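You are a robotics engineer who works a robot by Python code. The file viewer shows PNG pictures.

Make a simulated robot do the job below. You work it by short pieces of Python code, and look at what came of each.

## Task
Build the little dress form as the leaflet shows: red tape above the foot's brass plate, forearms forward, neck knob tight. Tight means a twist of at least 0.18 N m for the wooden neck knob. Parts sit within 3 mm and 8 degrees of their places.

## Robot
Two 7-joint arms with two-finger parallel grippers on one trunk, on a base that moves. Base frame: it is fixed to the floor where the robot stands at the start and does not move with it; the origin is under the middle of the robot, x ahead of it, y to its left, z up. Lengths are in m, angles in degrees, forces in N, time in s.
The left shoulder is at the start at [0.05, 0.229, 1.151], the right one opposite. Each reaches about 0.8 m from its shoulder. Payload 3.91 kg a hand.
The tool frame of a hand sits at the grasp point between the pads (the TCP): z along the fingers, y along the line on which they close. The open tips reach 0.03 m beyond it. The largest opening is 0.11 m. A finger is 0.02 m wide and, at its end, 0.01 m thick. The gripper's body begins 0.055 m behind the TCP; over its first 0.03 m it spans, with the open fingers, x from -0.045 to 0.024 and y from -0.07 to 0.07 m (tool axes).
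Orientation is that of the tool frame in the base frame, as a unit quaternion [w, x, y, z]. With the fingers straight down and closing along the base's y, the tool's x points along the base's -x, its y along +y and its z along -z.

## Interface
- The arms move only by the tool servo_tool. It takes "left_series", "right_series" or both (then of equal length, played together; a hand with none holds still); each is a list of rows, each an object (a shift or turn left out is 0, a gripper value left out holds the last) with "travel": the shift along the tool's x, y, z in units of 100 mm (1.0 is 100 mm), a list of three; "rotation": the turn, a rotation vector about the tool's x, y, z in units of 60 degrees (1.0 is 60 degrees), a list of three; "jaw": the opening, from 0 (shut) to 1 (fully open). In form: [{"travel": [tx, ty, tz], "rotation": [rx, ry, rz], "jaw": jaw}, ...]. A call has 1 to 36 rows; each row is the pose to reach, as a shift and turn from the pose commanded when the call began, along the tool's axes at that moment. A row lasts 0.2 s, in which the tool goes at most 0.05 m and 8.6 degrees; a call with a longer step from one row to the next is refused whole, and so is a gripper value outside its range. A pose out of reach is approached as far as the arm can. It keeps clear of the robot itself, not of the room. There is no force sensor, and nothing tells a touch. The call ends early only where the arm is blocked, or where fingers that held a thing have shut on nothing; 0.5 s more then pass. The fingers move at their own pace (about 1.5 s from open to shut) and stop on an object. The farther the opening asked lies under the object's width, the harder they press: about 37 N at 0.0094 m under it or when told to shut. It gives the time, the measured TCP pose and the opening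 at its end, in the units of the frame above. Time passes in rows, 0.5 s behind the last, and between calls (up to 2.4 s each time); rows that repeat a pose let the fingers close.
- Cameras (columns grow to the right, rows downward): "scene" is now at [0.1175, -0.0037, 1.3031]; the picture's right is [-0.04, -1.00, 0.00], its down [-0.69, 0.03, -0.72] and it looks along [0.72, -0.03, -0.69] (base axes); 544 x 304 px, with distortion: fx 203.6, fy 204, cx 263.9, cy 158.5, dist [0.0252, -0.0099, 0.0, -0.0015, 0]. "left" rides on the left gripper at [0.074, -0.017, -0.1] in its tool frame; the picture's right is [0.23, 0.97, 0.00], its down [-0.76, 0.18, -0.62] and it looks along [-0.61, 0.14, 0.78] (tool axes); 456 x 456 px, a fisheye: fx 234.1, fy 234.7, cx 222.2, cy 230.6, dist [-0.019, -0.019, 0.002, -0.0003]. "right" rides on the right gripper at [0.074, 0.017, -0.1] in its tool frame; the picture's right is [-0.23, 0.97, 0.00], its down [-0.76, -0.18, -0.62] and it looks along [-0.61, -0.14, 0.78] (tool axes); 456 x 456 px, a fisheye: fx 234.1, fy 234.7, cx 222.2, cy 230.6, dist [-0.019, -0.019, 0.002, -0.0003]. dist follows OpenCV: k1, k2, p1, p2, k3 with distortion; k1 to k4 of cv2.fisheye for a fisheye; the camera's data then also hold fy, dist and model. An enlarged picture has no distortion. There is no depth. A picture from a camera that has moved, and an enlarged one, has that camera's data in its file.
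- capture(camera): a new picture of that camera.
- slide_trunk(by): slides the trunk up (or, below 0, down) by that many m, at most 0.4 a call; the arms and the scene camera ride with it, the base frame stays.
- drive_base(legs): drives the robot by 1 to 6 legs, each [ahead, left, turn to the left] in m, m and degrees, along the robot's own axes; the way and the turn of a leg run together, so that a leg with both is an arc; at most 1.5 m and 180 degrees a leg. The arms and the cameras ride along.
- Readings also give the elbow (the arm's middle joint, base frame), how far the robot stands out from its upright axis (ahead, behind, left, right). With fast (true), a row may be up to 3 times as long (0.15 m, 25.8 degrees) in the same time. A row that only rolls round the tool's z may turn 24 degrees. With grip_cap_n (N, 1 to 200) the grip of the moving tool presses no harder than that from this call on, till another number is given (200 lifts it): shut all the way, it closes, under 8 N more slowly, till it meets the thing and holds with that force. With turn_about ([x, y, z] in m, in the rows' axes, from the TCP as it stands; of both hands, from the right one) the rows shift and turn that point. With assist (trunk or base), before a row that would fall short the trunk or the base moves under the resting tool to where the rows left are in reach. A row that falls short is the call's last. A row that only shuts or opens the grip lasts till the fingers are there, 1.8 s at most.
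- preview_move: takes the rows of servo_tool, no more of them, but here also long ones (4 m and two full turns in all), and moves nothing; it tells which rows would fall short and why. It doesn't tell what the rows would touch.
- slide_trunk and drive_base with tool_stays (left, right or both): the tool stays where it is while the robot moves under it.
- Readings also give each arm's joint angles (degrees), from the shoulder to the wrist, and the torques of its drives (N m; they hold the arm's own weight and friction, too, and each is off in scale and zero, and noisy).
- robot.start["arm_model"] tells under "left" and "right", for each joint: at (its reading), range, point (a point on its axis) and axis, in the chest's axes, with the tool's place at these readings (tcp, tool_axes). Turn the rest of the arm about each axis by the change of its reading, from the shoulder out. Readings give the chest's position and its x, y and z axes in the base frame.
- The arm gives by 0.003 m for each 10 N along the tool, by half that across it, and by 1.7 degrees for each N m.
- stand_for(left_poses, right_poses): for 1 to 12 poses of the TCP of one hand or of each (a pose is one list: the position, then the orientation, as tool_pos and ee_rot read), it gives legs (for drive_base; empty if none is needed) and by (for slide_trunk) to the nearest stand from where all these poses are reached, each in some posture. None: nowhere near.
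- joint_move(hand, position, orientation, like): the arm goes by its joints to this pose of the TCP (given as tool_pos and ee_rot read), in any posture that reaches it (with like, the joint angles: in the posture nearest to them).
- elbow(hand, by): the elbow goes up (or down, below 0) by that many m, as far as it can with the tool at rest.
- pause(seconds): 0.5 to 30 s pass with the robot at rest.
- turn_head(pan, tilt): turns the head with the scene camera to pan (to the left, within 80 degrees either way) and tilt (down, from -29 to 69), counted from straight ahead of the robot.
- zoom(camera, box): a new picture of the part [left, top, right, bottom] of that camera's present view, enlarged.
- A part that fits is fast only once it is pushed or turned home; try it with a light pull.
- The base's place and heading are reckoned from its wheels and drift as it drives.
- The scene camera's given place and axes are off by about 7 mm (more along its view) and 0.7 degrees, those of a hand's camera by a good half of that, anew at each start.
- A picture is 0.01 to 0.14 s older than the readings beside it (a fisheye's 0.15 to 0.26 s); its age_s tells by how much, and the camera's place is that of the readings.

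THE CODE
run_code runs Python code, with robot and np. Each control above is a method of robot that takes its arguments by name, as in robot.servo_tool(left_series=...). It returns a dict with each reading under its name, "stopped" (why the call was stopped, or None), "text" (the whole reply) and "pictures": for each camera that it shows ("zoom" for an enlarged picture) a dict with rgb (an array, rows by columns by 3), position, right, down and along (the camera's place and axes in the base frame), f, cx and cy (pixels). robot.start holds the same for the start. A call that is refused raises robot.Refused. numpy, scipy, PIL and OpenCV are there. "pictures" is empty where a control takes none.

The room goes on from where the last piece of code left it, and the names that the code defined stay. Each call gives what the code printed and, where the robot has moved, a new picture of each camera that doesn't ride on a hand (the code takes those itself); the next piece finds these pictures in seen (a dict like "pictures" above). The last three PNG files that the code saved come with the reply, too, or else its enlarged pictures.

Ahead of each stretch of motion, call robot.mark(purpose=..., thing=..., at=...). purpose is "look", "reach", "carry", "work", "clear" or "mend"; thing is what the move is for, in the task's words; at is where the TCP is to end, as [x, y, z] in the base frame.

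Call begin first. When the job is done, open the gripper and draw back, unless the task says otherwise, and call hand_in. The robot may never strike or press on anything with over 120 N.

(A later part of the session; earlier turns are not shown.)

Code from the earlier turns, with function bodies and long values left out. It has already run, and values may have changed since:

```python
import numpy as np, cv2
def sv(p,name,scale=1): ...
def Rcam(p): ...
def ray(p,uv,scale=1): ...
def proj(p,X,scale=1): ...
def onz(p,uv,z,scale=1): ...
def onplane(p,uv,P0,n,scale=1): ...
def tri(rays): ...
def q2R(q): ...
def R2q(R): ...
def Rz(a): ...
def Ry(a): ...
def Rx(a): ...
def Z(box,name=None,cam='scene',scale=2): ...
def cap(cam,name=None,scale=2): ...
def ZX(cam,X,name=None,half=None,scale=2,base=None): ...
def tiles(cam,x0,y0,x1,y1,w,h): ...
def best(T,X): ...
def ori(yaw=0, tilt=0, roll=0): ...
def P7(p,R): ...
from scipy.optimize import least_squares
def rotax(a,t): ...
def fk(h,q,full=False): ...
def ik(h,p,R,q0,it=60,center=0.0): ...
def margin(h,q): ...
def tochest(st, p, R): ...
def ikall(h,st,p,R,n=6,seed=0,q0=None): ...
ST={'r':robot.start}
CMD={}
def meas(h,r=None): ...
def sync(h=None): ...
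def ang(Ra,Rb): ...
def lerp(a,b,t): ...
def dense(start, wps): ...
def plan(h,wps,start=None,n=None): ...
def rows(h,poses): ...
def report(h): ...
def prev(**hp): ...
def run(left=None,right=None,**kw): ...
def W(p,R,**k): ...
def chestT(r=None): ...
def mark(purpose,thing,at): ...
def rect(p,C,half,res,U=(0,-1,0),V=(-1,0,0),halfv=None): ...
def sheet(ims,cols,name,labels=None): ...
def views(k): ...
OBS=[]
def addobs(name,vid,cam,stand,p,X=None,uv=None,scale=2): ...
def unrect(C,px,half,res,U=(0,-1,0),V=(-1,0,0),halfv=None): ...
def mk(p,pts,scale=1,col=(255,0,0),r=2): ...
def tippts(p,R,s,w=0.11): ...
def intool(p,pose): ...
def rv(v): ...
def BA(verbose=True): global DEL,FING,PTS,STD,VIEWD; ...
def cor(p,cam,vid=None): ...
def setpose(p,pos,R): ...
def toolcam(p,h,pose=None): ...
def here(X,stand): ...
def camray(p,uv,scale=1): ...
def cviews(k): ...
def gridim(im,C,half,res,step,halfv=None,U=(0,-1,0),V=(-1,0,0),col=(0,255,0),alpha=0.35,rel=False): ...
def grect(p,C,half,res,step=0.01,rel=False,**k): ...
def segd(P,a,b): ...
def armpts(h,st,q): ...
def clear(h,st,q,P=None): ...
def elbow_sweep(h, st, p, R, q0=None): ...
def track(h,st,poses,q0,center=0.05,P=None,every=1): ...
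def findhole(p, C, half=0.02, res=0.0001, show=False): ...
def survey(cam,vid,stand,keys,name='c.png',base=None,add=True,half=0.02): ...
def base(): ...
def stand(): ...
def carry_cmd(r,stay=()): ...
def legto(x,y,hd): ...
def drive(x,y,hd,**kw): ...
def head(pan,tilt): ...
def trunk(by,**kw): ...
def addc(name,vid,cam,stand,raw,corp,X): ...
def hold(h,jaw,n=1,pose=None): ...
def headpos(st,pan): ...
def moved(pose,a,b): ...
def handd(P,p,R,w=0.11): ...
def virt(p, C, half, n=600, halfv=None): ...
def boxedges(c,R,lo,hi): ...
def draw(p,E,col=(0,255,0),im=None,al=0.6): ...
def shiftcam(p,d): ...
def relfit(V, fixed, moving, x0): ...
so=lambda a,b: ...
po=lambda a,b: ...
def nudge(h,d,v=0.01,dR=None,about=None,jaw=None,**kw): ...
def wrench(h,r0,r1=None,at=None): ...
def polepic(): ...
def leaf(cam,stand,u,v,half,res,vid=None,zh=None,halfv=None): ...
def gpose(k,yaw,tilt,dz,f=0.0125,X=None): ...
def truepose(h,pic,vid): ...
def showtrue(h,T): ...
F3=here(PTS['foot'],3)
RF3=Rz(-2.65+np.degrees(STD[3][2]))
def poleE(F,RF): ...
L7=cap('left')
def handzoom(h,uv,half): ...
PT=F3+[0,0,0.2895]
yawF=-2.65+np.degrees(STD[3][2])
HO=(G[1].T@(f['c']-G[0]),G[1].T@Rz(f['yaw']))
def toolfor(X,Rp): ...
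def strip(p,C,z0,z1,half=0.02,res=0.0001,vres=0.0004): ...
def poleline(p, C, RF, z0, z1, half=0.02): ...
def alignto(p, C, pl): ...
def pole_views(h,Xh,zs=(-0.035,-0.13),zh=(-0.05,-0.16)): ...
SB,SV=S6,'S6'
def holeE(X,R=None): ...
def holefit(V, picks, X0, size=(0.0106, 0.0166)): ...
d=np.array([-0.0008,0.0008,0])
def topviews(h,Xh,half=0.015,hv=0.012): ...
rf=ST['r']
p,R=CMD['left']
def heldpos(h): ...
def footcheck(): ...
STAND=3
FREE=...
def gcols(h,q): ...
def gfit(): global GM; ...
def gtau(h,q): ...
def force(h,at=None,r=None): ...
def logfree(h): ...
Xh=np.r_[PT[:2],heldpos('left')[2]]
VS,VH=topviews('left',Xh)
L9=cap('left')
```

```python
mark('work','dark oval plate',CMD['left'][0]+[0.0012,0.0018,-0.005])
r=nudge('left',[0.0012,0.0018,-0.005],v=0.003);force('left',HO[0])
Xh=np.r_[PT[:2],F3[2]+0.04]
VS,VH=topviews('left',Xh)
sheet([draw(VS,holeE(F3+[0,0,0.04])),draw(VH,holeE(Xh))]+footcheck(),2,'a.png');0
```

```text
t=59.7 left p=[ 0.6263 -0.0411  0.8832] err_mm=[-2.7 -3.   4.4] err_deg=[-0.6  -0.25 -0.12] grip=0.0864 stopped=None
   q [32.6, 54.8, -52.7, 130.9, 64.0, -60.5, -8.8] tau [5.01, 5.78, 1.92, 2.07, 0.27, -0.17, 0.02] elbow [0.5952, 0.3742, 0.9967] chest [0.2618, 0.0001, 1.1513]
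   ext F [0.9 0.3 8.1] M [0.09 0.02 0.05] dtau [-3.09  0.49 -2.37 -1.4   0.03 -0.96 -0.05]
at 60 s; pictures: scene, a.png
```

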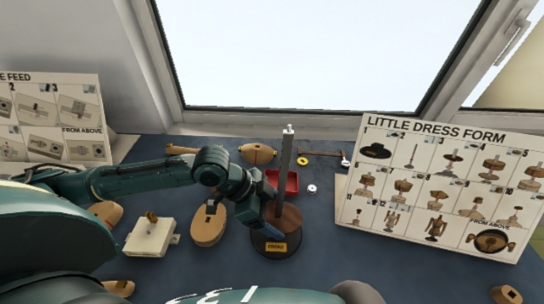

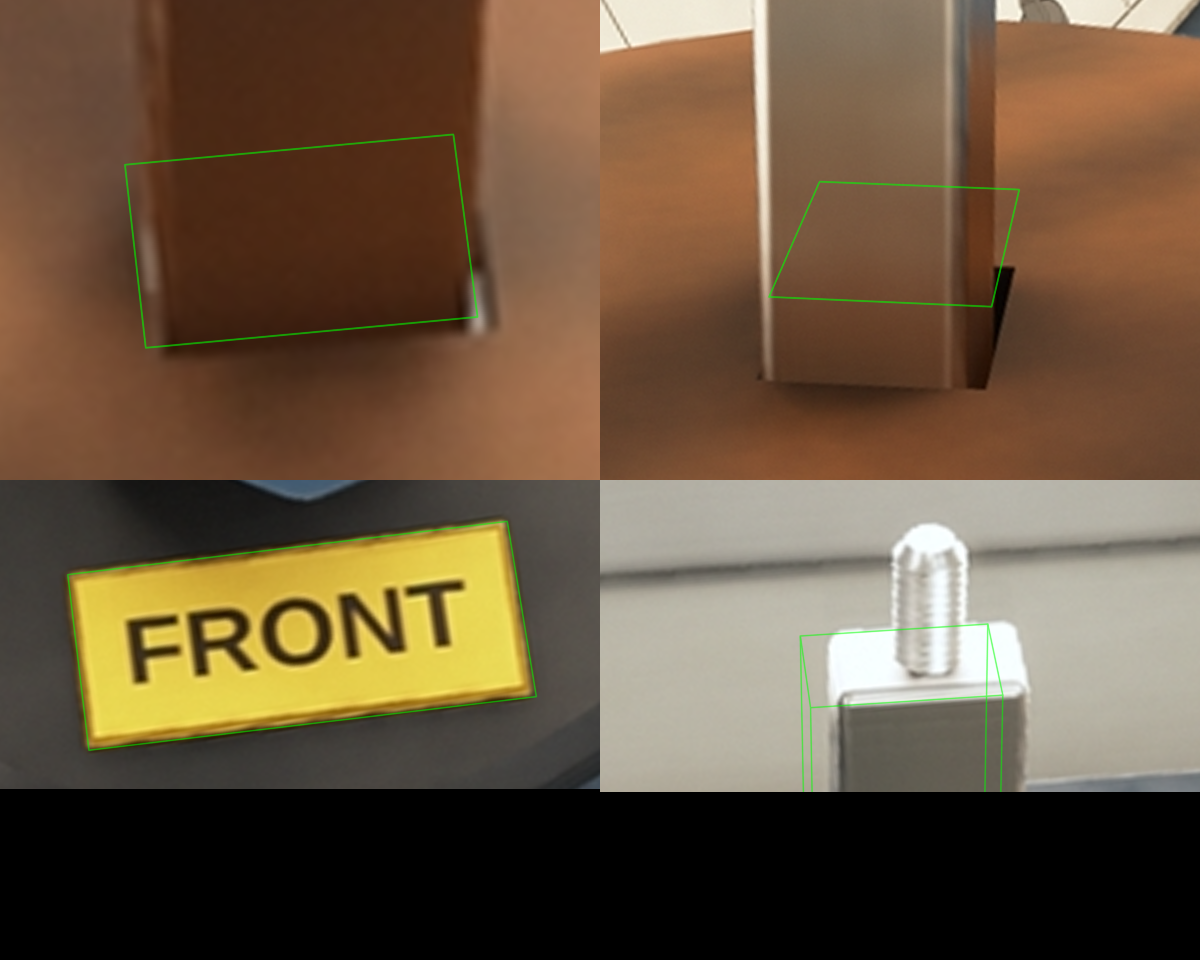

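```python
p,R=CMD['left']
XB=here(PTS['B'],3);yB=81.9
g=gpose('B',yB+90,36,0.0095,f=0.0125,X=XB+Rz(yB)@[-0.003,0,0]);print(g[0])
p1=p+[0,0,0.004]
ps=[(p1,R,0.11)]*2+plan('left',[W(p1+[0.005,0.09,0.02],ori(-100,37)),W(g[0]+[0,0,0.06],g[1],r=0.03),W(*g,v=0.018)],start=(p1,R))
POLE=np.linspace(F3,F3+[0,0,0.30],31)
qs=track('left',stand(),ps,ST['r']['left_joint angles'],every=2,center=0.005,P=POLE)
print([round(handd(POLE,a,b),3) for a,b,_ in ps])
pv=prev(left=ps)
```

```text
[0.6584 0.1228 0.8228]
0 [ 0.629  -0.0381  0.8828] [ 33.  55. -53. 131.  64. -61.  -8.] err 0.0 0.0 el [0.6  0.37 1.  ] clr 0.03
2 [ 0.6299 -0.0213  0.8865] [ 32.  59. -52. 132.  68. -59. -12.] err 0.0 0.0 el [0.59 0.39 1.01] clr 0.046
4 [0.6345 0.0397 0.8979] [ 31.  73. -48. 132.  88. -56. -35.] err 0.0 0.0 el [0.57 0.44 1.07] clr 0.106
6 [0.6392 0.0634 0.8974] [ 32.  73. -47. 126. 101. -65. -58.] err 0.0 0.0 el [0.57 0.44 1.07] clr 0.127
8 [0.6435 0.0792 0.8948] [ 35.  70. -48. 120. 105. -76. -74.] err 0.0 0.0 el [0.58 0.43 1.06] clr 0.137
10 [0.6478 0.092  0.8915] [ 38.  66. -49. 114. 106. -88. -87.] err 0.0 0.0 el [0.6  0.41 1.05] clr 0.142
12 [0.652  0.1042 0.8871] [ 42.  62. -52. 110. 104. -98. -99.] err 0.0 0.0 el [0.61 0.39 1.04] clr 0.144
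14 [0.6562 0.1165 0.8764] [  45.   58.  -55.  107.  101. -106. -112.] err 0.0 0.0 el [0.62 0.38 1.03] clr 0.144
16 [0.6584 0.1228 0.8449] [  44.   56.  -59.  103.   95. -106. -121.] err 0.0 0.0 el [0.62 0.37 1.02] clr 0.143
18 [0.6584 0.1228 0.8228] [  43.   55.  -61.  101.   93. -104. -123.] err 0.0 0.0 el [0.62 0.37 1.02] clr 0.143
[np.float64(0.024), np.float64(0.024), np.float64(0.04), np.float64(0.073), np.float64(0.099), np.float64(0.11), np.float64(0.116), np.float64(0.12), np.float64(0.118), np.float64(0.114), np.float64(0.111), np.float64(0.108), np.float64(0.105), np.float64(0.104), np.float64(0.104), np.float64(0.106), np.float64(0.106), np.float64(0.106), np.float64(0.106)]
{'left': 19} every row is in reach
at 60 s; pictures: scene
```

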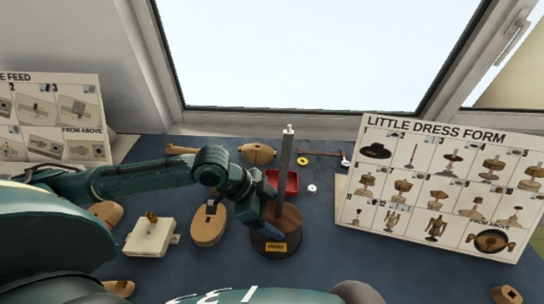

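```python
mark('clear','dark oval plate',p1);r=run(left=ps[:2])
mark('reach','hip slice',g[0]);r=run(left=ps[2:]);force('left')
def graspcheck(h,X,yaw,name='b.png',half=0.07,halfv=0.06):
    b=cap(h);sv(b['rgb'][::-1,::-1],'a.png',1.5);Rk=Rz(yaw)
    q=toolcam(ZX(h,X,base=b,half=95),h,CMD[h]);s=cor(ZX('scene',X,base=SB,half=50),'scene',SV);w=ST['r'][h+'_grip_width']
    v=virt(q,X,0.06,1088,0.035)
    sheet([draw(v,holeE(X,Rk)),mk(s,np.r_[tippts(*CMD[h],-1,w),tippts(*CMD[h],1,w),[e[0] for e in holeE(X,Rk)]],2)],1,name);return q,s
q,s=graspcheck('left',XB,yB)
sheet(footcheck(),2,'c.png');0
```

```text
t=60.4 left p=[ 0.6275 -0.0404  0.8831] err_mm=[-1.5 -2.3  0.3] err_deg=[ 0.02 -0.32 -0.02] grip=0.1102 stopped=None
   q [32.9, 54.8, -52.7, 130.9, 64.2, -61.1, -8.7] tau [8.65, 4.31, 4.53, 4.02, 0.33, 0.59, 0.11] elbow [0.5962, 0.3755, 0.9984] chest [0.2622, -0.0, 1.1512]
t=64.2 left p=[0.6584 0.1212 0.8224] err_mm=[ 0.  -1.6 -0.4] err_deg=[-0.09 -0.14  0.05] grip=0.1102 stopped=None
   q [47.2, 55.8, -66.4, 100.6, 95.0, -101.7, -122.9] tau [9.94, 5.64, 4.8, 3.19, 0.59, -0.16, 0.13] elbow [0.6247, 0.3645, 1.0291] chest [0.2623, -0.0001, 1.1517]
   ext F [ 1.8  0.2 -0.7] M [-0.02  0.42 -0.01] dtau [-0.11 -0.04  0.17  0.76 -0.08  0.08  0.06]
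at 64 s; pictures: scene, a.png, b.png, c.png
```

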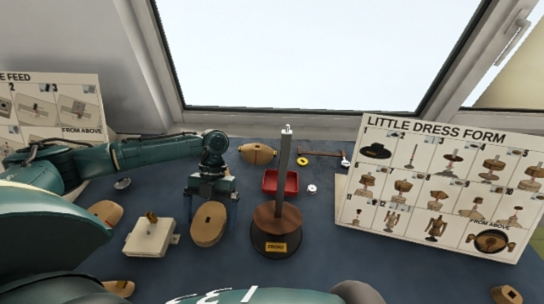

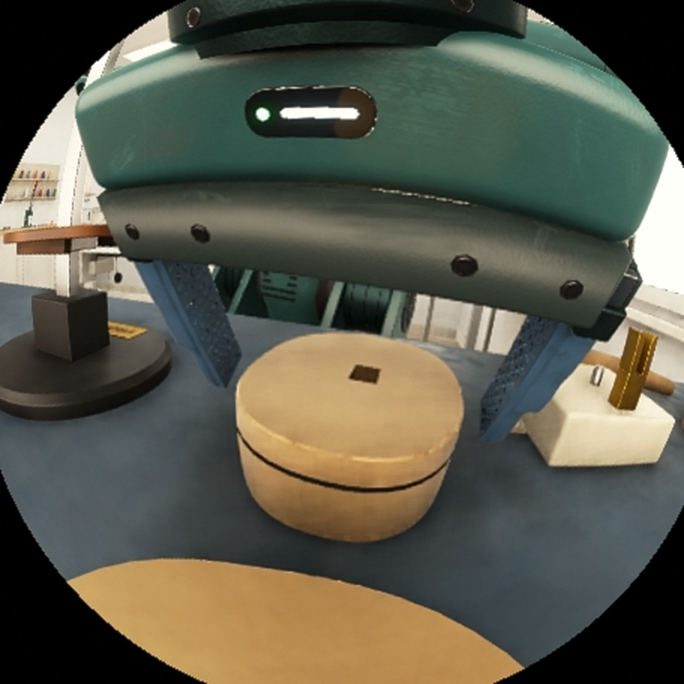

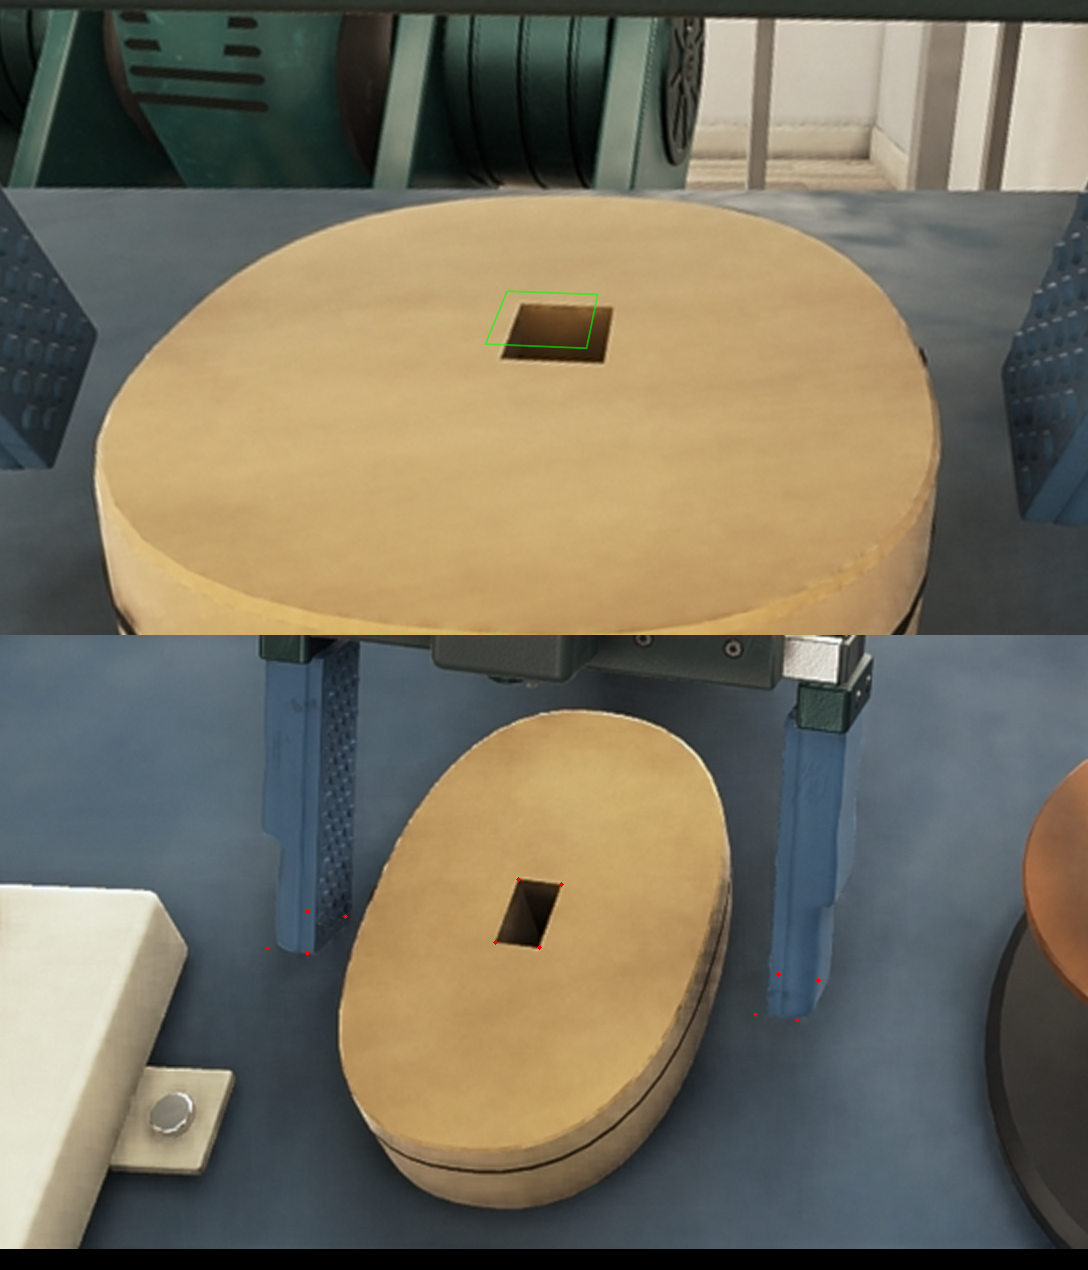

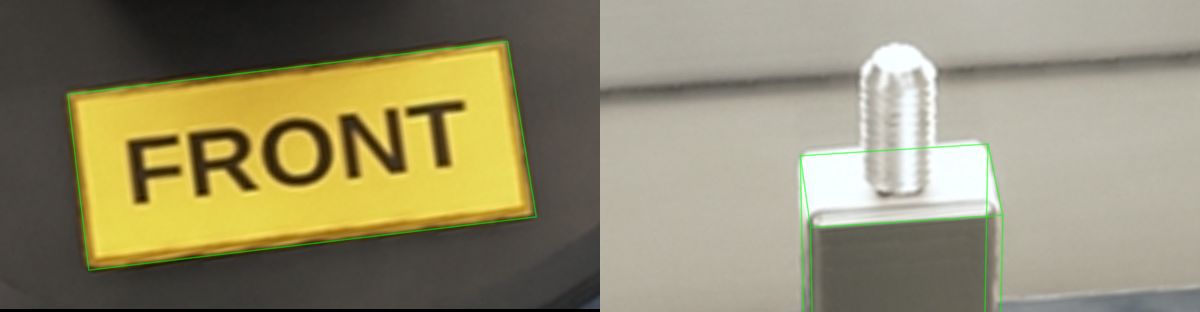

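```python
logfree('left');OBS[:]=[o for o in OBS if o[1]!='L7']
z=toolcam(ZX('left',F3+[0,0,0.025],half=45),'left',CMD['left']);sv(virt(z,F3+[0,0,0.025],0.05,900,0.03),'c.png')
hb=proj(toolcam(L7,'left',CMD['left']),XB)[0]
pz0=handzoom('left',hb,95)
p,R=CMD['left'];p2=p+Rz(yB)@[0.0018,0,0]
r=run(left=[(p2,R,0.095),(p2,R,0)]);CMD['left']=(p,R);G=CMD['left'];force('left')
pz1=handzoom('left',hb,95)
s=cor(ZX('scene',XB,base=SB),'scene',SV);fs=findhole(s,XB);print(fs['c']-XB,fs['yaw'],fs['size'])
f=findhole(toolcam(handzoom('left',hb,38),'left',G),XB);print(f['c']-XB,f['yaw'],f['size'])
def cmpviews(h,pics,G,X,yaw,name):
    sheet([draw(virt(toolcam(q,h,G),X-[0,0,0.008],0.06,900,0.033),holeE(X,Rz(yaw))) for q in pics],1,name)
cmpviews('left',(pz0,pz1),G,XB,yB,'b.png')
```

```text
t=65.5 left p=[0.6585 0.1234 0.8239] err_mm=[-0.1 -1.2  1.1] err_deg=[-0.09 -0.14  0.05] grip=0.0816 stopped=None
   q [47.1, 56.3, -66.3, 100.9, 95.1, -101.7, -123.1] tau [10.46, 5.23, 4.7, 2.8, 0.64, -0.27, 0.1] elbow [0.6237, 0.3689, 1.0313] chest [0.2622, -0.0001, 1.1517]
   ext F [ 0.3  1.2 -0.8] M [-0.2   0.13  0.13] dtau [ 0.48 -0.52  0.07  0.38 -0.03 -0.03  0.03]
[-0.0002 -0.0001  0.    ] 82.0094378372084 [16.7101 10.7302]
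[ 0.0012 -0.0006  0.    ] 81.97460367891259 [16.6629 10.8165]
at 66 s; pictures: scene, c.png, b.png
```

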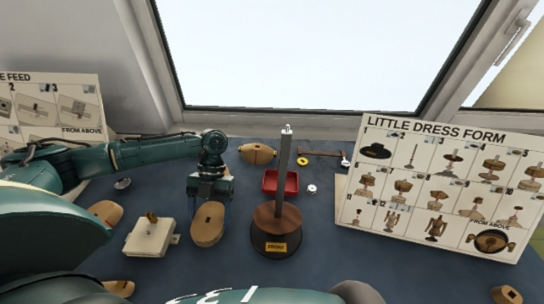

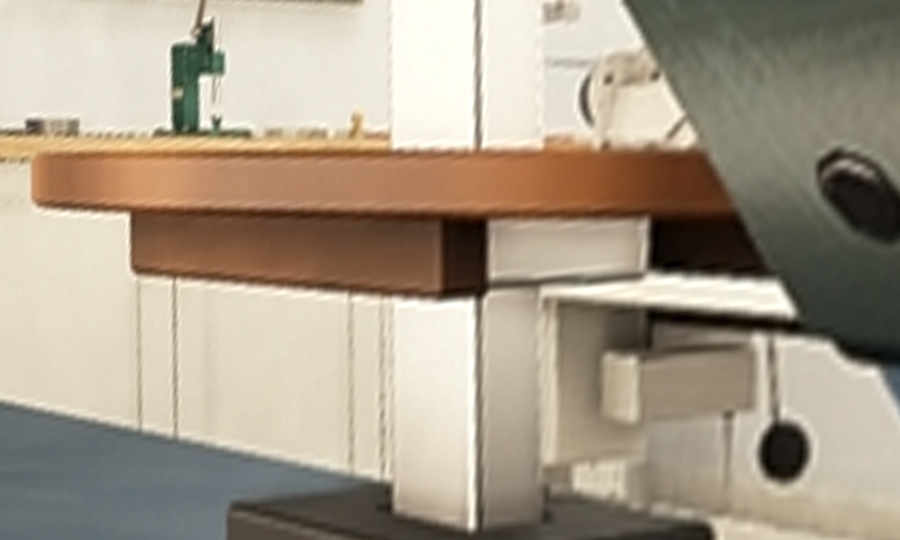

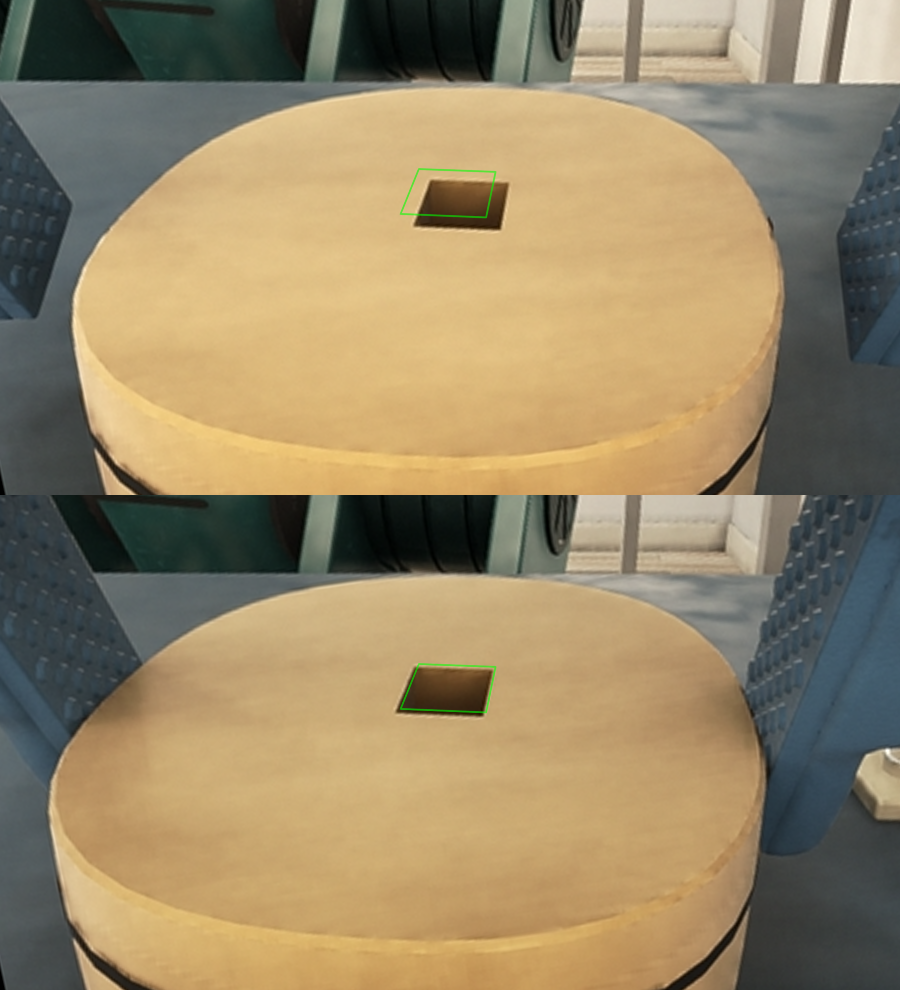

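```python
Xg=XB+[0.0006,-0.0006,0];HO=(G[1].T@(Xg-G[0]),G[1].T@Rz(82.0));HT=0.0347
tp=toolfor(PT+[0,0,HT+0.0035],Rz(yawF+180));print(tp[0],ang(tp[1],ori(-92.8,36)))
mark('carry','hip slice',tp[0])
ps=plan('left',[W(G[0]+[0,0,0.07],G[1],v=0.03),W(tp[0]+[0.005,0.125,0.030],tp[1]),W(tp[0]+[0,0,0.028],tp[1],v=0.03,r=0.01),W(*tp,v=0.007)])
r=run(left=ps);force('left',HO[0])
pz2=handzoom('left',hb,95);cmpviews('left',(pz1,pz2),G,XB,yB,'b.png')
def poleline2(p,C,RF,z0,z1,slope=None):
    pl=poleline(p,C,RF,z0,z1);zm=(z0+z1)/2;print('  off',round(pl['off']*1e3,2),'slope',round(np.degrees(pl['slope']),2),'mid',round((pl['off']+pl['slope']*zm)*1e3,2),'dw',round(pl['dw'],2))
    if slope is not None: s=np.radians(slope);pl['off']+=(pl['slope']-s)*zm;pl['slope']=s
    return pl
def pole_views(h,Xh,zs=(-0.045,-0.12),zh=(-0.07,-0.17)):
    b=cap(h);tc=lambda q: toolcam(q,h,CMD[h])
    s1=cor(ZX('scene',PT+[0,0,np.mean(zs)],base=SB,half=55),'scene',SV);s2=cor(ZX('scene',Xh-[0,0,0.005],base=SB,half=50),'scene',SV)
    h1=tc(ZX(h,PT+[0,0,np.mean(zh)],base=b,half=45));h2=tc(ZX(h,Xh,base=b))
    ps=poleline2(s1,PT,RF3,*zs,slope=0);ph=poleline2(h1,PT,RF3,*zh)
    return alignto(s2,PT,ps),alignto(h2,PT,ph),ps,ph
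Xh=PT+[0,0,HT+0.0035]
vS,vH,ps_,ph_=pole_views('left',Xh)
VS,VH=virt(vS,Xh,0.015,600,0.008),virt(vH,Xh,0.015,600,0.008)
sheet([draw(VS,holeE(Xh)),draw(VH,holeE(Xh)),ps_['im'],ph_['im']],2,'a.png');sv(vS,'c.png',2)
```

```text
[ 0.631  -0.0395  1.1622] 0.13463561324077059
t=70.4 left p=[ 0.6316 -0.0402  1.1615] err_mm=[ 0.6 -0.7 -0.7] err_deg=[-0.18 -0.25 -0.22] grip=0.0816 stopped=None
   q [87.7, 51.0, -51.2, 125.7, 106.5, -84.6, 8.5] tau [10.61, 1.33, 4.83, -1.46, 0.1, 0.85, 0.06] elbow [0.6803, 0.3285, 1.1565] chest [0.2631, -0.0002, 1.1525]
   ext F [-0.1 -0.9 -0.6] M [ 0.15 -0.04  0.04] dtau [-0.01  0.28  0.4  -0.06  0.04  0.1  -0.01]
  off -0.84 slope -0.39 mid -0.27 dw -0.09
  off 0.32 slope -0.43 mid 1.23 dw -0.15
at 70 s; pictures: scene, b.png, a.png, c.png
```

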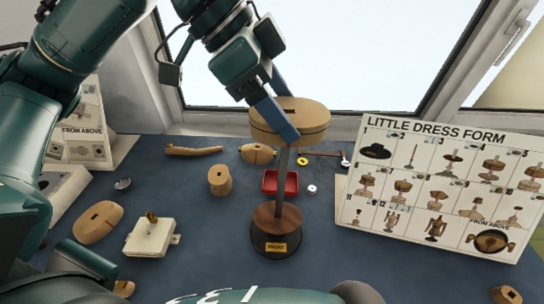

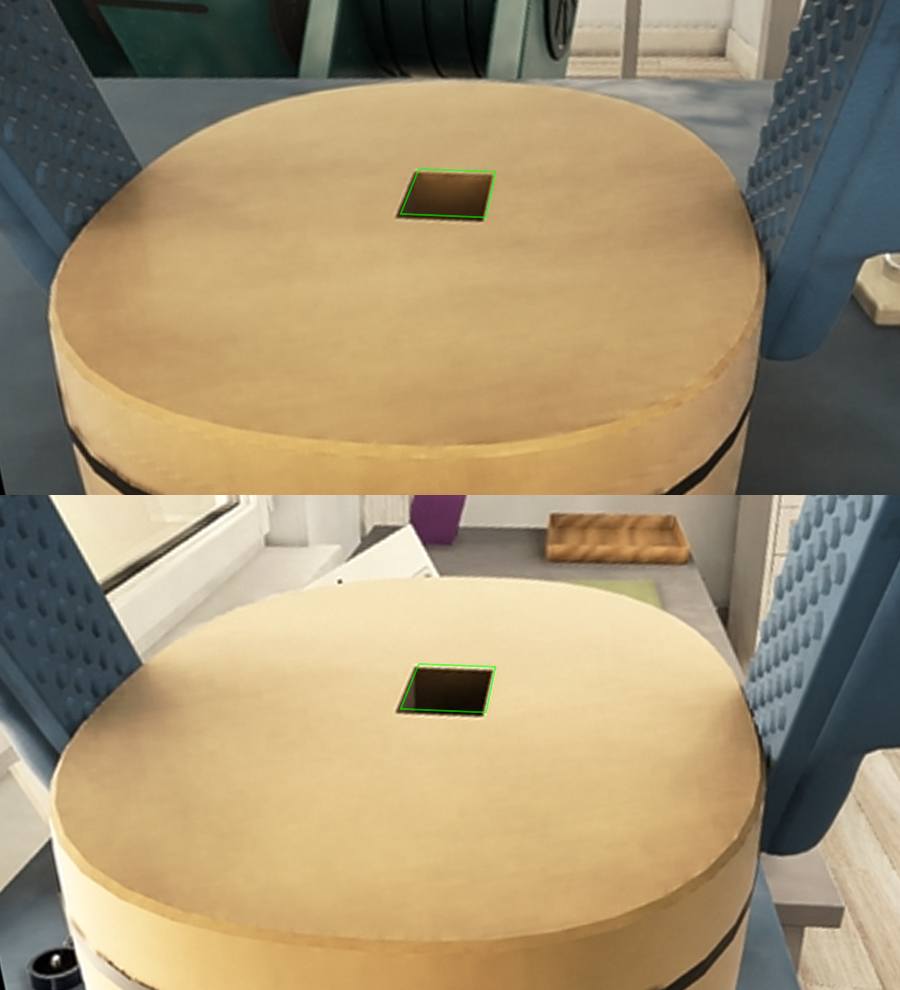

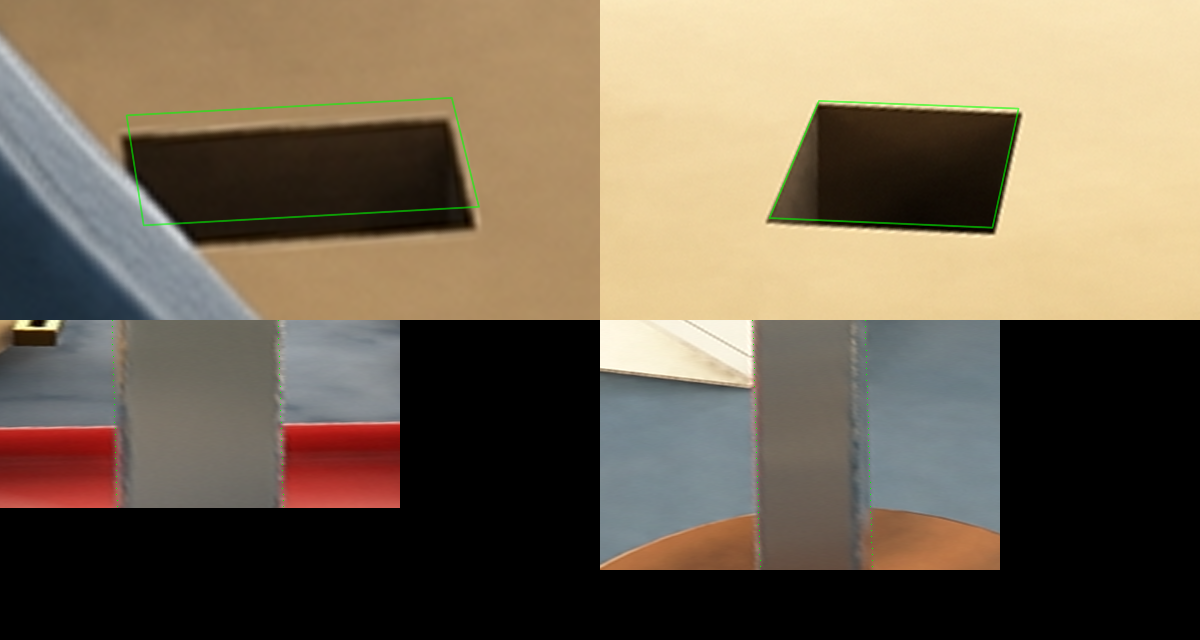

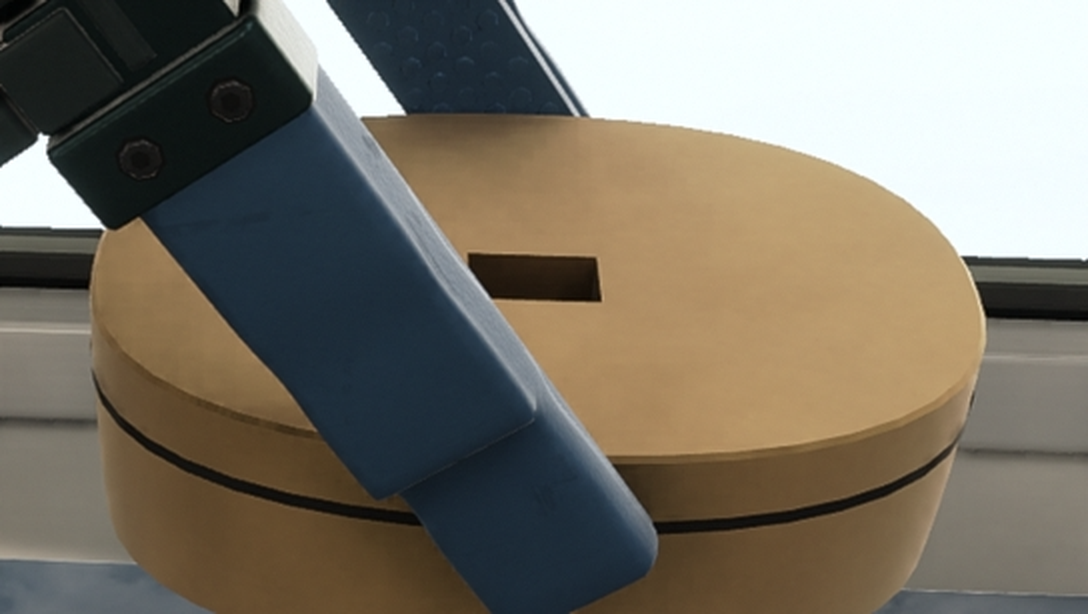

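```python
logfree('left');gfit()
def enter(h,d,dz=0.0075):
    p,R=CMD[h];d=np.array(d,float)
    r=run(**{h:plan(h,[W(p+d-[0,0,0.001],R,v=0.002,r=0),W(p+d-[0,0,dz],R,v=0.003)])});return force(h,HO[0])[0]
Fx=enter('left',[-0.0004,-0.0003,0])
Xh=Xh-[0,0,0.0075];VS,VH=topviews('left',Xh)
sheet([draw(VS,holeE(Xh)),draw(VH,holeE(Xh))],2,'a.png');0
```

```text
masses [2.5651 0.6185 1.2123] rms 0.8183348253966617
t=71.6 left p=[ 0.6301 -0.0397  1.154 ] err_mm=[-0.5  0.1 -0.7] err_deg=[-0.18 -0.25 -0.22] grip=0.0816 stopped=None
   q [86.8, 51.3, -51.4, 126.7, 105.8, -83.9, 8.7] tau [10.41, 1.48, 4.71, -1.41, 0.04, 0.86, 0.07] elbow [0.6764, 0.3269, 1.1526] chest [0.2631, -0.0002, 1.1525]
   ext F [-0.2 -0.6 -0.1] M [ 0.17 -0.02  0.02] dtau [-0.08  0.32  0.24 -0.03 -0.03  0.1  -0.01]
at 72 s; pictures: scene, a.png
```

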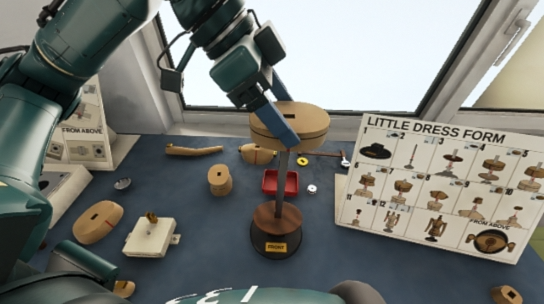

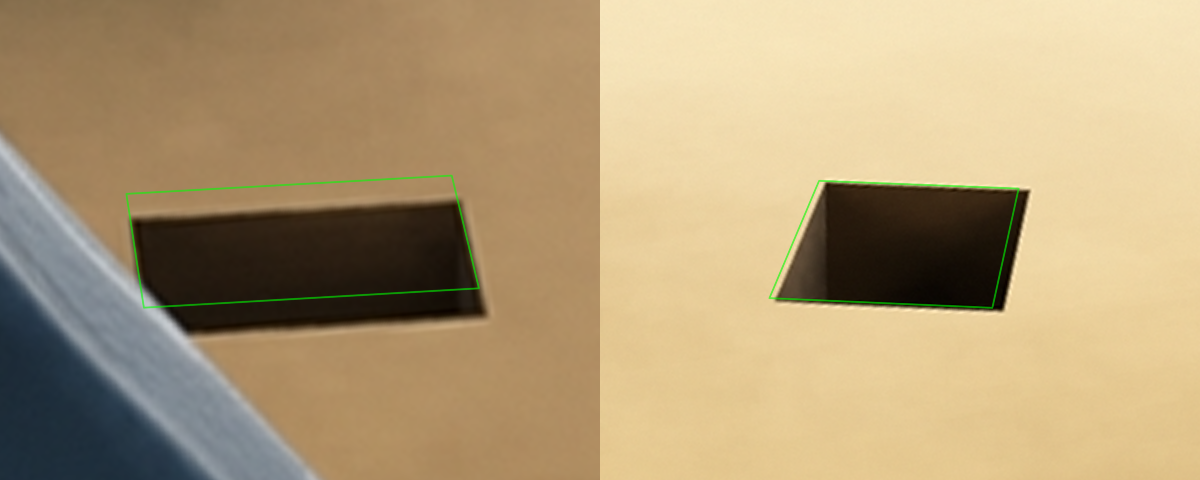

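```python
def slide(h,total,first,drift=(0,0),dR=None,over=0.003):
    nudge(h,[0,0,-first],v=0.012,dR=dR,about=heldpos(h));Fx=force(h,HO[0])[0]
    if abs(Fx[2])>5 or ST['r']['stopped']: return
    p,R=CMD[h];e=p+[drift[0],drift[1],-(total-first)]
    run(**{h:plan(h,[W(e+[0,0,0.008],R,v=0.025,r=0),W(e-[0,0,over],R,v=0.005)])});force(h,HO[0])
mark('carry','hip slice',CMD['left'][0]-[0,0,0.2442])
slide('left',0.2442,0.04,drift=(0.0005,0.001),dR=Ry(0.2))
Xh=F3+[0,0,0.04+HT];VS,VH=topviews('left',Xh)
sheet([draw(VS,holeE(Xh)),draw(VH,holeE(Xh))]+footcheck(),2,'a.png')
z=toolcam(handzoom('left',hb+[0,-30],95),'left',CMD['left']);sv(virt(z,Xh-[0,0,0.035],0.07,900,0.055),'b.png')
```

```text
t=72.9 left p=[ 0.6304 -0.0399  1.1159] err_mm=[-0.2 -0.1  1.2] err_deg=[-0.25  0.14 -0.24] grip=0.0816 stopped=None
   q [80.9, 53.9, -53.2, 130.5, 101.3, -79.8, 7.4] tau [10.53, 1.15, 4.82, -0.99, 0.1, 0.84, 0.06] elbow [0.6662, 0.3417, 1.1324] chest [0.2632, -0.0001, 1.1525]
   ext F [ 0.2  1.  -1. ] M [-0.19  0.03  0.02] dtau [ 0.33 -0.54  0.23 -0.07  0.01  0.07 -0.02]
t=75.7 left p=[ 0.6284 -0.0383  0.9097] err_mm=[-2.7  0.5  2.2] err_deg=[-0.2  -0.07 -0.09] grip=0.0816 stopped=None
   q [53.5, 59.4, -69.9, 132.6, 69.6, -56.9, -1.3] tau [8.28, 3.39, 3.63, 2.25, 0.3, 0.28, 0.16] elbow [0.6283, 0.375, 1.0567] chest [0.2622, 0.0002, 1.1519]
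   ext F [0.2 2.3 2.9] M [-0.46 -0.1  -0.01] dtau [-0.61 -0.74 -1.08 -0.51  0.13 -0.49  0.08]
at 76 s; pictures: scene, a.png, b.png
```

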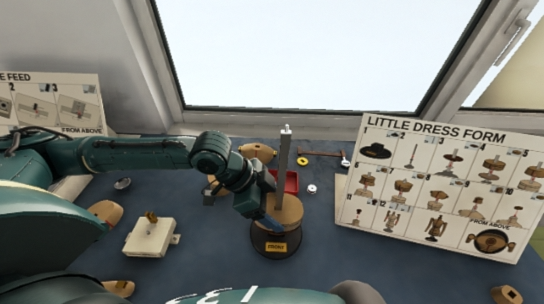

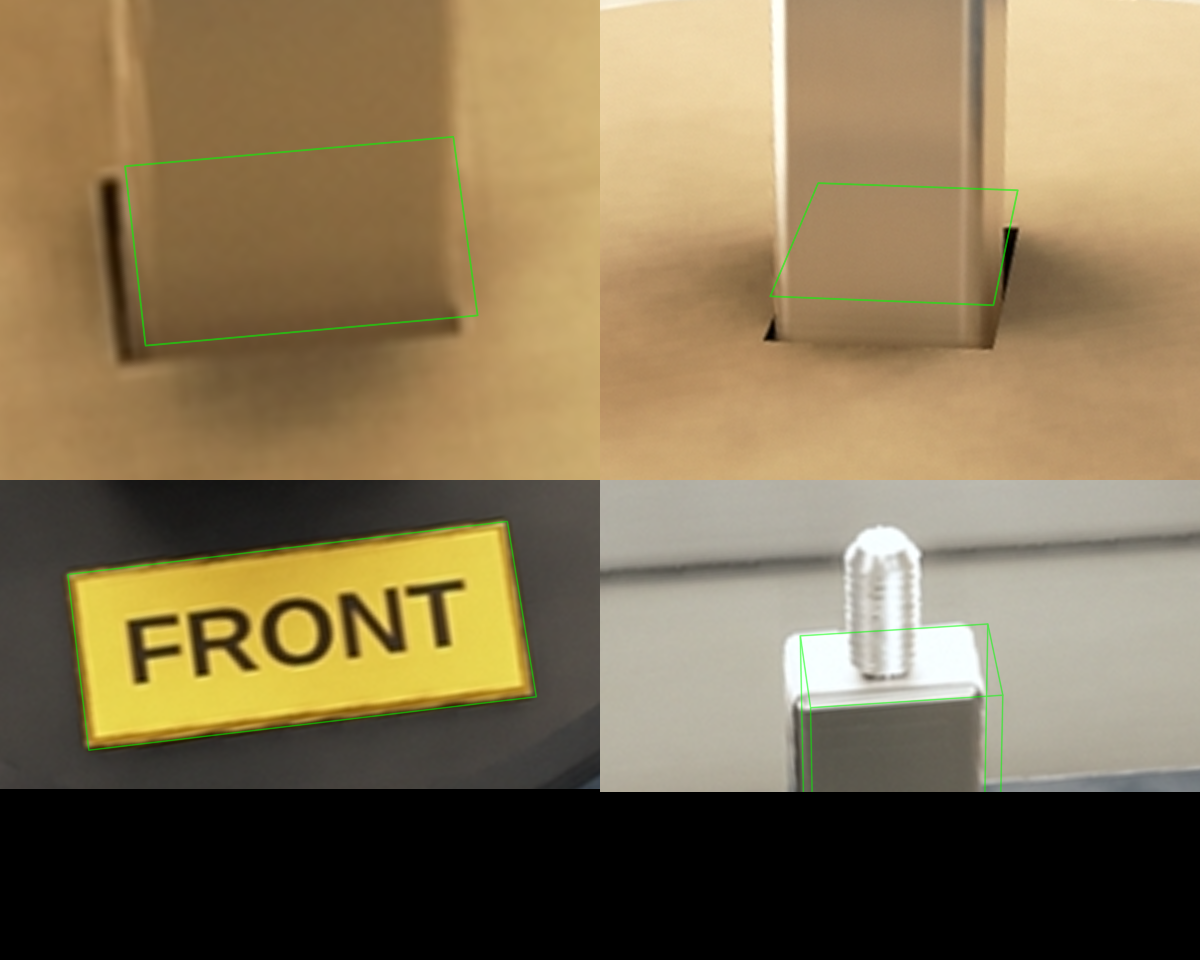

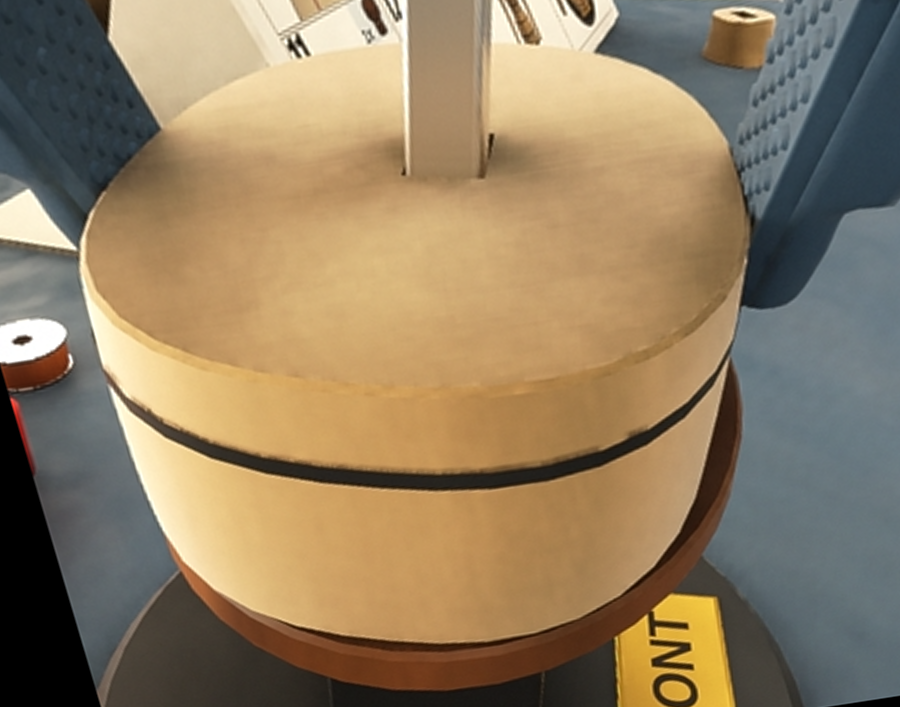

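```python
p,R=CMD['left']
XA=here(PTS['A'],3);yA=71.6
g=gpose('A',yA-90,36,-0.0035,f=0.011,X=XA+Rz(yA)@[0.0022,0,0]);print(XA,g[0])
p1=p+[0,0,0.002]
ps=[(p-[0,0,0.003],R,None)]*2+[(p1,R,0.11)]*2+plan('left',[W(p1+[0.003,0.10,0.02],ori(-88,36)),W([0.63,0.28,0.94],ori(-45,28)),W(g[0]+[0,0,0.07],g[1],r=0.035),W(*g,v=0.018)],start=(p1,R))
qs=track('left',stand(),ps,ST['r']['left_joint angles'],every=2,center=0.002,P=POLE)
pv=prev(left=ps)
```

```text
[0.6571 0.4216 0.8152] [0.6473 0.4271 0.8117]
0 [ 0.6311 -0.0388  0.9045] [ 53.  59. -70. 132.  69. -57.  -1.] err 0.0 0.0 el [0.63 0.37 1.05] clr 0.026
2 [ 0.6311 -0.0388  0.9095] [ 54.  59. -70. 133.  69. -57.  -1.] err 0.0 0.0 el [0.63 0.37 1.05] clr 0.027
4 [ 0.6316 -0.0218  0.9129] [ 53.  63. -69. 135.  71. -56.  -2.] err 0.0 0.0 el [0.62 0.39 1.06] clr 0.043
6 [0.6336 0.0531 0.9269] [ 50.  83. -67. 141.  80. -48.  -9.] err 0.0 0.0 el [0.56 0.45 1.12] clr 0.118
8 [0.6328 0.133  0.933 ] [ 50. 102. -71. 142.  91. -39. -16.] err 9.3 2.5 el [0.49 0.49 1.19] clr 0.196
10 [0.6313 0.21   0.9366] [ 53. 119. -79. 142.  99. -34. -21.] err 10.8 2.9 el [0.41 0.49 1.24] clr 0.268
12 [0.6318 0.2887 0.934 ] [ 54. 132. -87. 142.  95. -28. -17.] err 0.3 0.1 el [0.35 0.48 1.27] clr 0.275
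14 [0.6401 0.3661 0.9059] [  58.  135. -100.  132.  100.  -19.  -23.] err 0.0 0.0 el [0.33 0.47 1.26] clr 0.275
16 [0.6468 0.4229 0.869 ] [  64.  133. -111.  122.  104.  -12.  -27.] err 0.0 0.0 el [0.32 0.48 1.23] clr 0.275
18 [0.6473 0.4271 0.8341] [  66.  128. -118.  118.  103.   -6.  -27.] err 0.0 0.0 el [0.35 0.49 1.21] clr 0.275
20 [0.6473 0.4271 0.8117] [  67.  124. -123.  116.  102.   -2.  -27.] err 0.0 0.0 el [0.36 0.5  1.2 ] clr 0.275
{'left': 21} left hand would fall short: row 9, 10, 11, 12, 13 (row 9: joint 4 at its end (1 is at the shoulder); short by 0.02 m and 4.0 degrees; another posture of the arm reaches the last pose; with assist the robot looks for a place from which the rows are in reach)
at 76 s; pictures: scene
```

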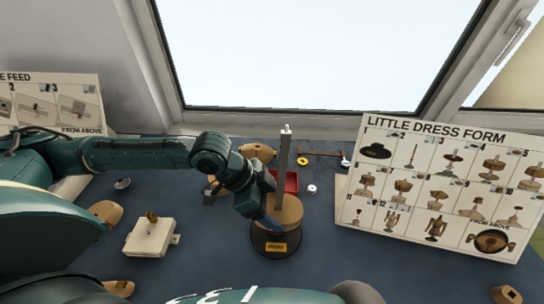

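```python
def selfmotion(h,st,p,R,q0,n=10,step=9):
    pc,Rc=tochest(st,p,R);q0=ik(h,pc,Rc,q0)[0];out=[q0]
    for sg in (1,-1):
        q=q0.copy();nv=None;L=[]
        for i in range(n):
            pp,RR,pts,ax=fk(h,q,True);v=np.linalg.svd(np.vstack([np.cross(ax,pp-pts).T,ax.T]))[2][-1]
            v=v*(np.sign(v[np.argmax(np.abs(v))])*sg if nv is None else np.sign(v@nv));nv=v
            for k in range(3): q,e,a=ik(h,pc,Rc,q+v*step/3*2)
            if e>1e-3 or a>0.5: break
            L.append(q)
        out=out+L if sg>0 else L[::-1]+out
    for q in out: print(q.round(0),armpts(h,st,q)[2][3].round(2),min(clear(h,st,q).values()))
    return out
_=selfmotion('left',stand(),*g,qs[-1])
ps=[(p-[0,0,0.003],R,None)]*2+[(p1,R,0.11)]*2+plan('left',[W(p1+[0.006,0.085,0.01],ori(-90,34),r=0.025),W([0.70,0.22,0.92],ori(-65,20),r=0.08),W(g[0]+[0,0,0.07],ori(yA-90,34),r=0.035),W(*g,v=0.018)],start=(p1,R))
qs=track('left',stand(),ps,ST['r']['left_joint angles'],every=2,center=0.002,P=POLE)
pv=prev(left=ps)
```

```text
[ 107.  145. -129.  116.   79.  -38.  -25.] [0.26 0.46 1.07] 0.522
[ 107.  145. -129.  116.   79.  -38.  -25.] [0.26 0.46 1.07] 0.522
[ 107.  145. -129.  116.   79.  -38.  -25.] [0.26 0.46 1.07] 0.522
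[ 107.  145. -129.  116.   79.  -38.  -25.] [0.26 0.46 1.07] 0.522
[ 107.  145. -129.  116.   79.  -38.  -25.] [0.26 0.46 1.07] 0.522
[ 107.  145. -129.  116.   79.  -38.  -25.] [0.26 0.46 1.07] 0.522
[ 106.  145. -129.  116.   79.  -37.  -25.] [0.26 0.46 1.07] 0.522
[  95.  138. -129.  116.   83.  -26.  -22.] [0.28 0.48 1.12] 0.522
[  84.  131. -128.  116.   87.  -15.  -19.] [0.32 0.49 1.16] 0.522
[  72.  126. -125.  116.   93.   -6.  -19.] [0.35 0.5  1.19] 0.522
[  67.  124. -123.  116.  102.   -2.  -27.] [0.36 0.5  1.2 ] 0.522
[  65.  123. -122.  116.  115.   -1.  -39.] [0.37 0.5  1.21] 0.522
[  65.  123. -122.  116.  128.   -1.  -51.] [0.37 0.5  1.21] 0.522
[  64.  123. -121.  116.  141.   -1.  -64.] [0.37 0.5  1.21] 0.522
[  64.  123. -121.  116.  154.   -1.  -77.] [0.37 0.5  1.21] 0.522
[  64.  123. -121.  116.  166.   -0.  -89.] [0.37 0.5  1.21] 0.522
[  64.  123. -121.  116.  171.   -1.  -94.] [0.37 0.5  1.21] 0.522
[  64.  123. -121.  116.  183.   -0. -106.] [0.37 0.5  1.21] 0.522
[  64.  123. -121.  116.  162.   -1.  -85.] [0.37 0.5  1.21] 0.522
[  64.  123. -121.  116.  175.   -0.  -98.] [0.37 0.5  1.21] 0.522
[  64.  123. -121.  116.  162.   -1.  -85.] [0.37 0.5  1.21] 0.522
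0 [ 0.6311 -0.0388  0.9045] [ 53.  59. -70. 132.  69. -57.  -1.] err 0.0 0.0 el [0.63 0.37 1.05] clr 0.026
2 [ 0.6311 -0.0388  0.9095] [ 54.  59. -70. 133.  69. -57.  -1.] err 0.0 0.0 el [0.63 0.37 1.05] clr 0.027
4 [ 0.6323 -0.0222  0.9115] [ 53.  63. -69. 134.  71. -56.  -2.] err 0.0 0.0 el [0.62 0.39 1.06] clr 0.043
6 [0.6399 0.0506 0.9191] [ 51.  80. -68. 139.  80. -52. -10.] err 0.0 0.0 el [0.57 0.45 1.11] clr 0.112
8 [0.6661 0.1262 0.9197] [ 51.  93. -67. 137.  86. -51. -13.] err 0.0 0.0 el [0.52 0.48 1.16] clr 0.18
10 [0.6869 0.2032 0.9178] [ 50. 105. -69. 134.  90. -48. -15.] err 0.0 0.0 el [0.48 0.49 1.2 ] clr 0.249
12 [0.6846 0.278  0.9091] [ 49. 117. -78. 132.  92. -36. -15.] err 0.0 0.0 el [0.43 0.49 1.24] clr 0.275
14 [0.669  0.342  0.8975] [ 50. 126. -90. 130.  95. -22. -17.] err 0.0 0.0 el [0.38 0.48 1.26] clr 0.275
16 [0.6529 0.4053 0.8844] [  56.  131. -103.  125.  104.  -14.  -24.] err 0.0 0.0 el [0.35 0.48 1.25] clr 0.275
18 [0.6474 0.427  0.8505] [  61.  129. -113.  120.  105.   -8.  -27.] err 0.0 0.0 el [0.35 0.49 1.23] clr 0.275
20 [0.6473 0.4271 0.8189] [  65.  125. -120.  117.  105.   -3.  -28.] err 0.0 0.0 el [0.36 0.49 1.21] clr 0.275
21 [0.6473 0.4271 0.8117] [  66.  124. -122.  116.  105.   -2.  -29.] err 0.0 0.0 el [0.36 0.5  1.21] clr 0.275
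{'left': 22} every row is in reach
at 76 s; pictures: scene
```

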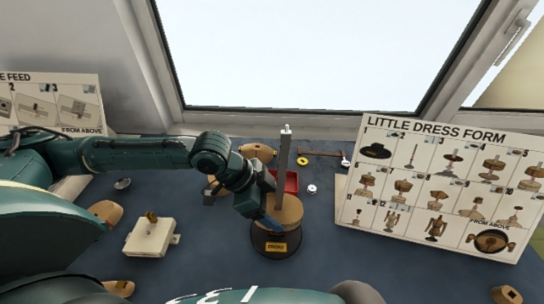

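```python
back=plan('left',[W(g[0]+[0,0,0.07],g[1],v=0.03),W([0.72,0.24,1.08],ori(-70,36),r=0.08),W(tp[0]+[0.005,0.125,0.030],tp[1]),W(tp[0]+[0,0,0.028],tp[1])],start=g)
pv=prev(left=ps[4:]+back)
if pv.get('every row is in reach') is not None or 'every row' in pv['text']:
    mark('work','hip slice',p-[0,0,0.003]);r=run(left=ps[:1]);force('left',HO[0])
    mark('clear','hip slice',p1);r=run(left=ps[2:4])
    mark('reach','upper hip slice',g[0]);r=run(left=ps[4:]);force('left')
    q,s=graspcheck('left',XA,yA)
    ZX('scene',F3+[0,0,0.04],'c.png',base=SB,half=55)
```

```text
{'left': 37} every row is in reach
t=76.3 left p=[ 0.6286 -0.0383  0.9096] err_mm=[-2.5  0.5  5.1] err_deg=[-0.25 -0.17 -0.14] grip=0.0816 stopped=None
   q [53.4, 59.3, -69.9, 132.5, 69.6, -56.8, -1.4] tau [5.58, 4.21, 1.73, 1.22, 0.17, -0.06, 0.02] elbow [0.6283, 0.3759, 1.052] chest [0.2618, 0.0004, 1.152]
   ext F [-0.2  2.3 10.8] M [ 0.13 -0.09  0.11] dtau [-3.32  0.08 -2.99 -1.55 -0.   -0.83 -0.06]
t=77.1 left p=[ 0.6304 -0.0383  0.9102] err_mm=[-0.7  0.5  0.7] err_deg=[-0.25 -0.17 -0.14] grip=0.1096 stopped=None
   q [53.5, 59.4, -69.7, 132.6, 69.8, -57.0, -1.4] tau [8.5, 4.15, 4.69, 3.14, 0.17, 0.69, 0.13] elbow [0.63, 0.3733, 1.0562] chest [0.2623, 0.0002, 1.1518]
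t=81.1 left p=[0.6485 0.4272 0.8111] err_mm=[ 1.2  0.1 -0.6] err_deg=[ 0.13  0.1  -0.2 ] grip=0.1096 stopped=None
   q [66.3, 123.6, -121.8, 115.7, 102.4, -2.4, -26.3] tau [-2.62, 6.25, 3.76, 1.24, 0.24, 0.56, 0.13] elbow [0.3628, 0.4977, 1.2068] chest [0.2628, 0.0005, 1.151]
   ext F [ 1.4 -0.1 -2.6] M [ 0.04 -0.16  0.  ] dtau [-0.15  0.55  0.08  0.18  0.07 -0.14  0.05]
at 81 s; pictures: scene, a.png, b.png, c.png
```

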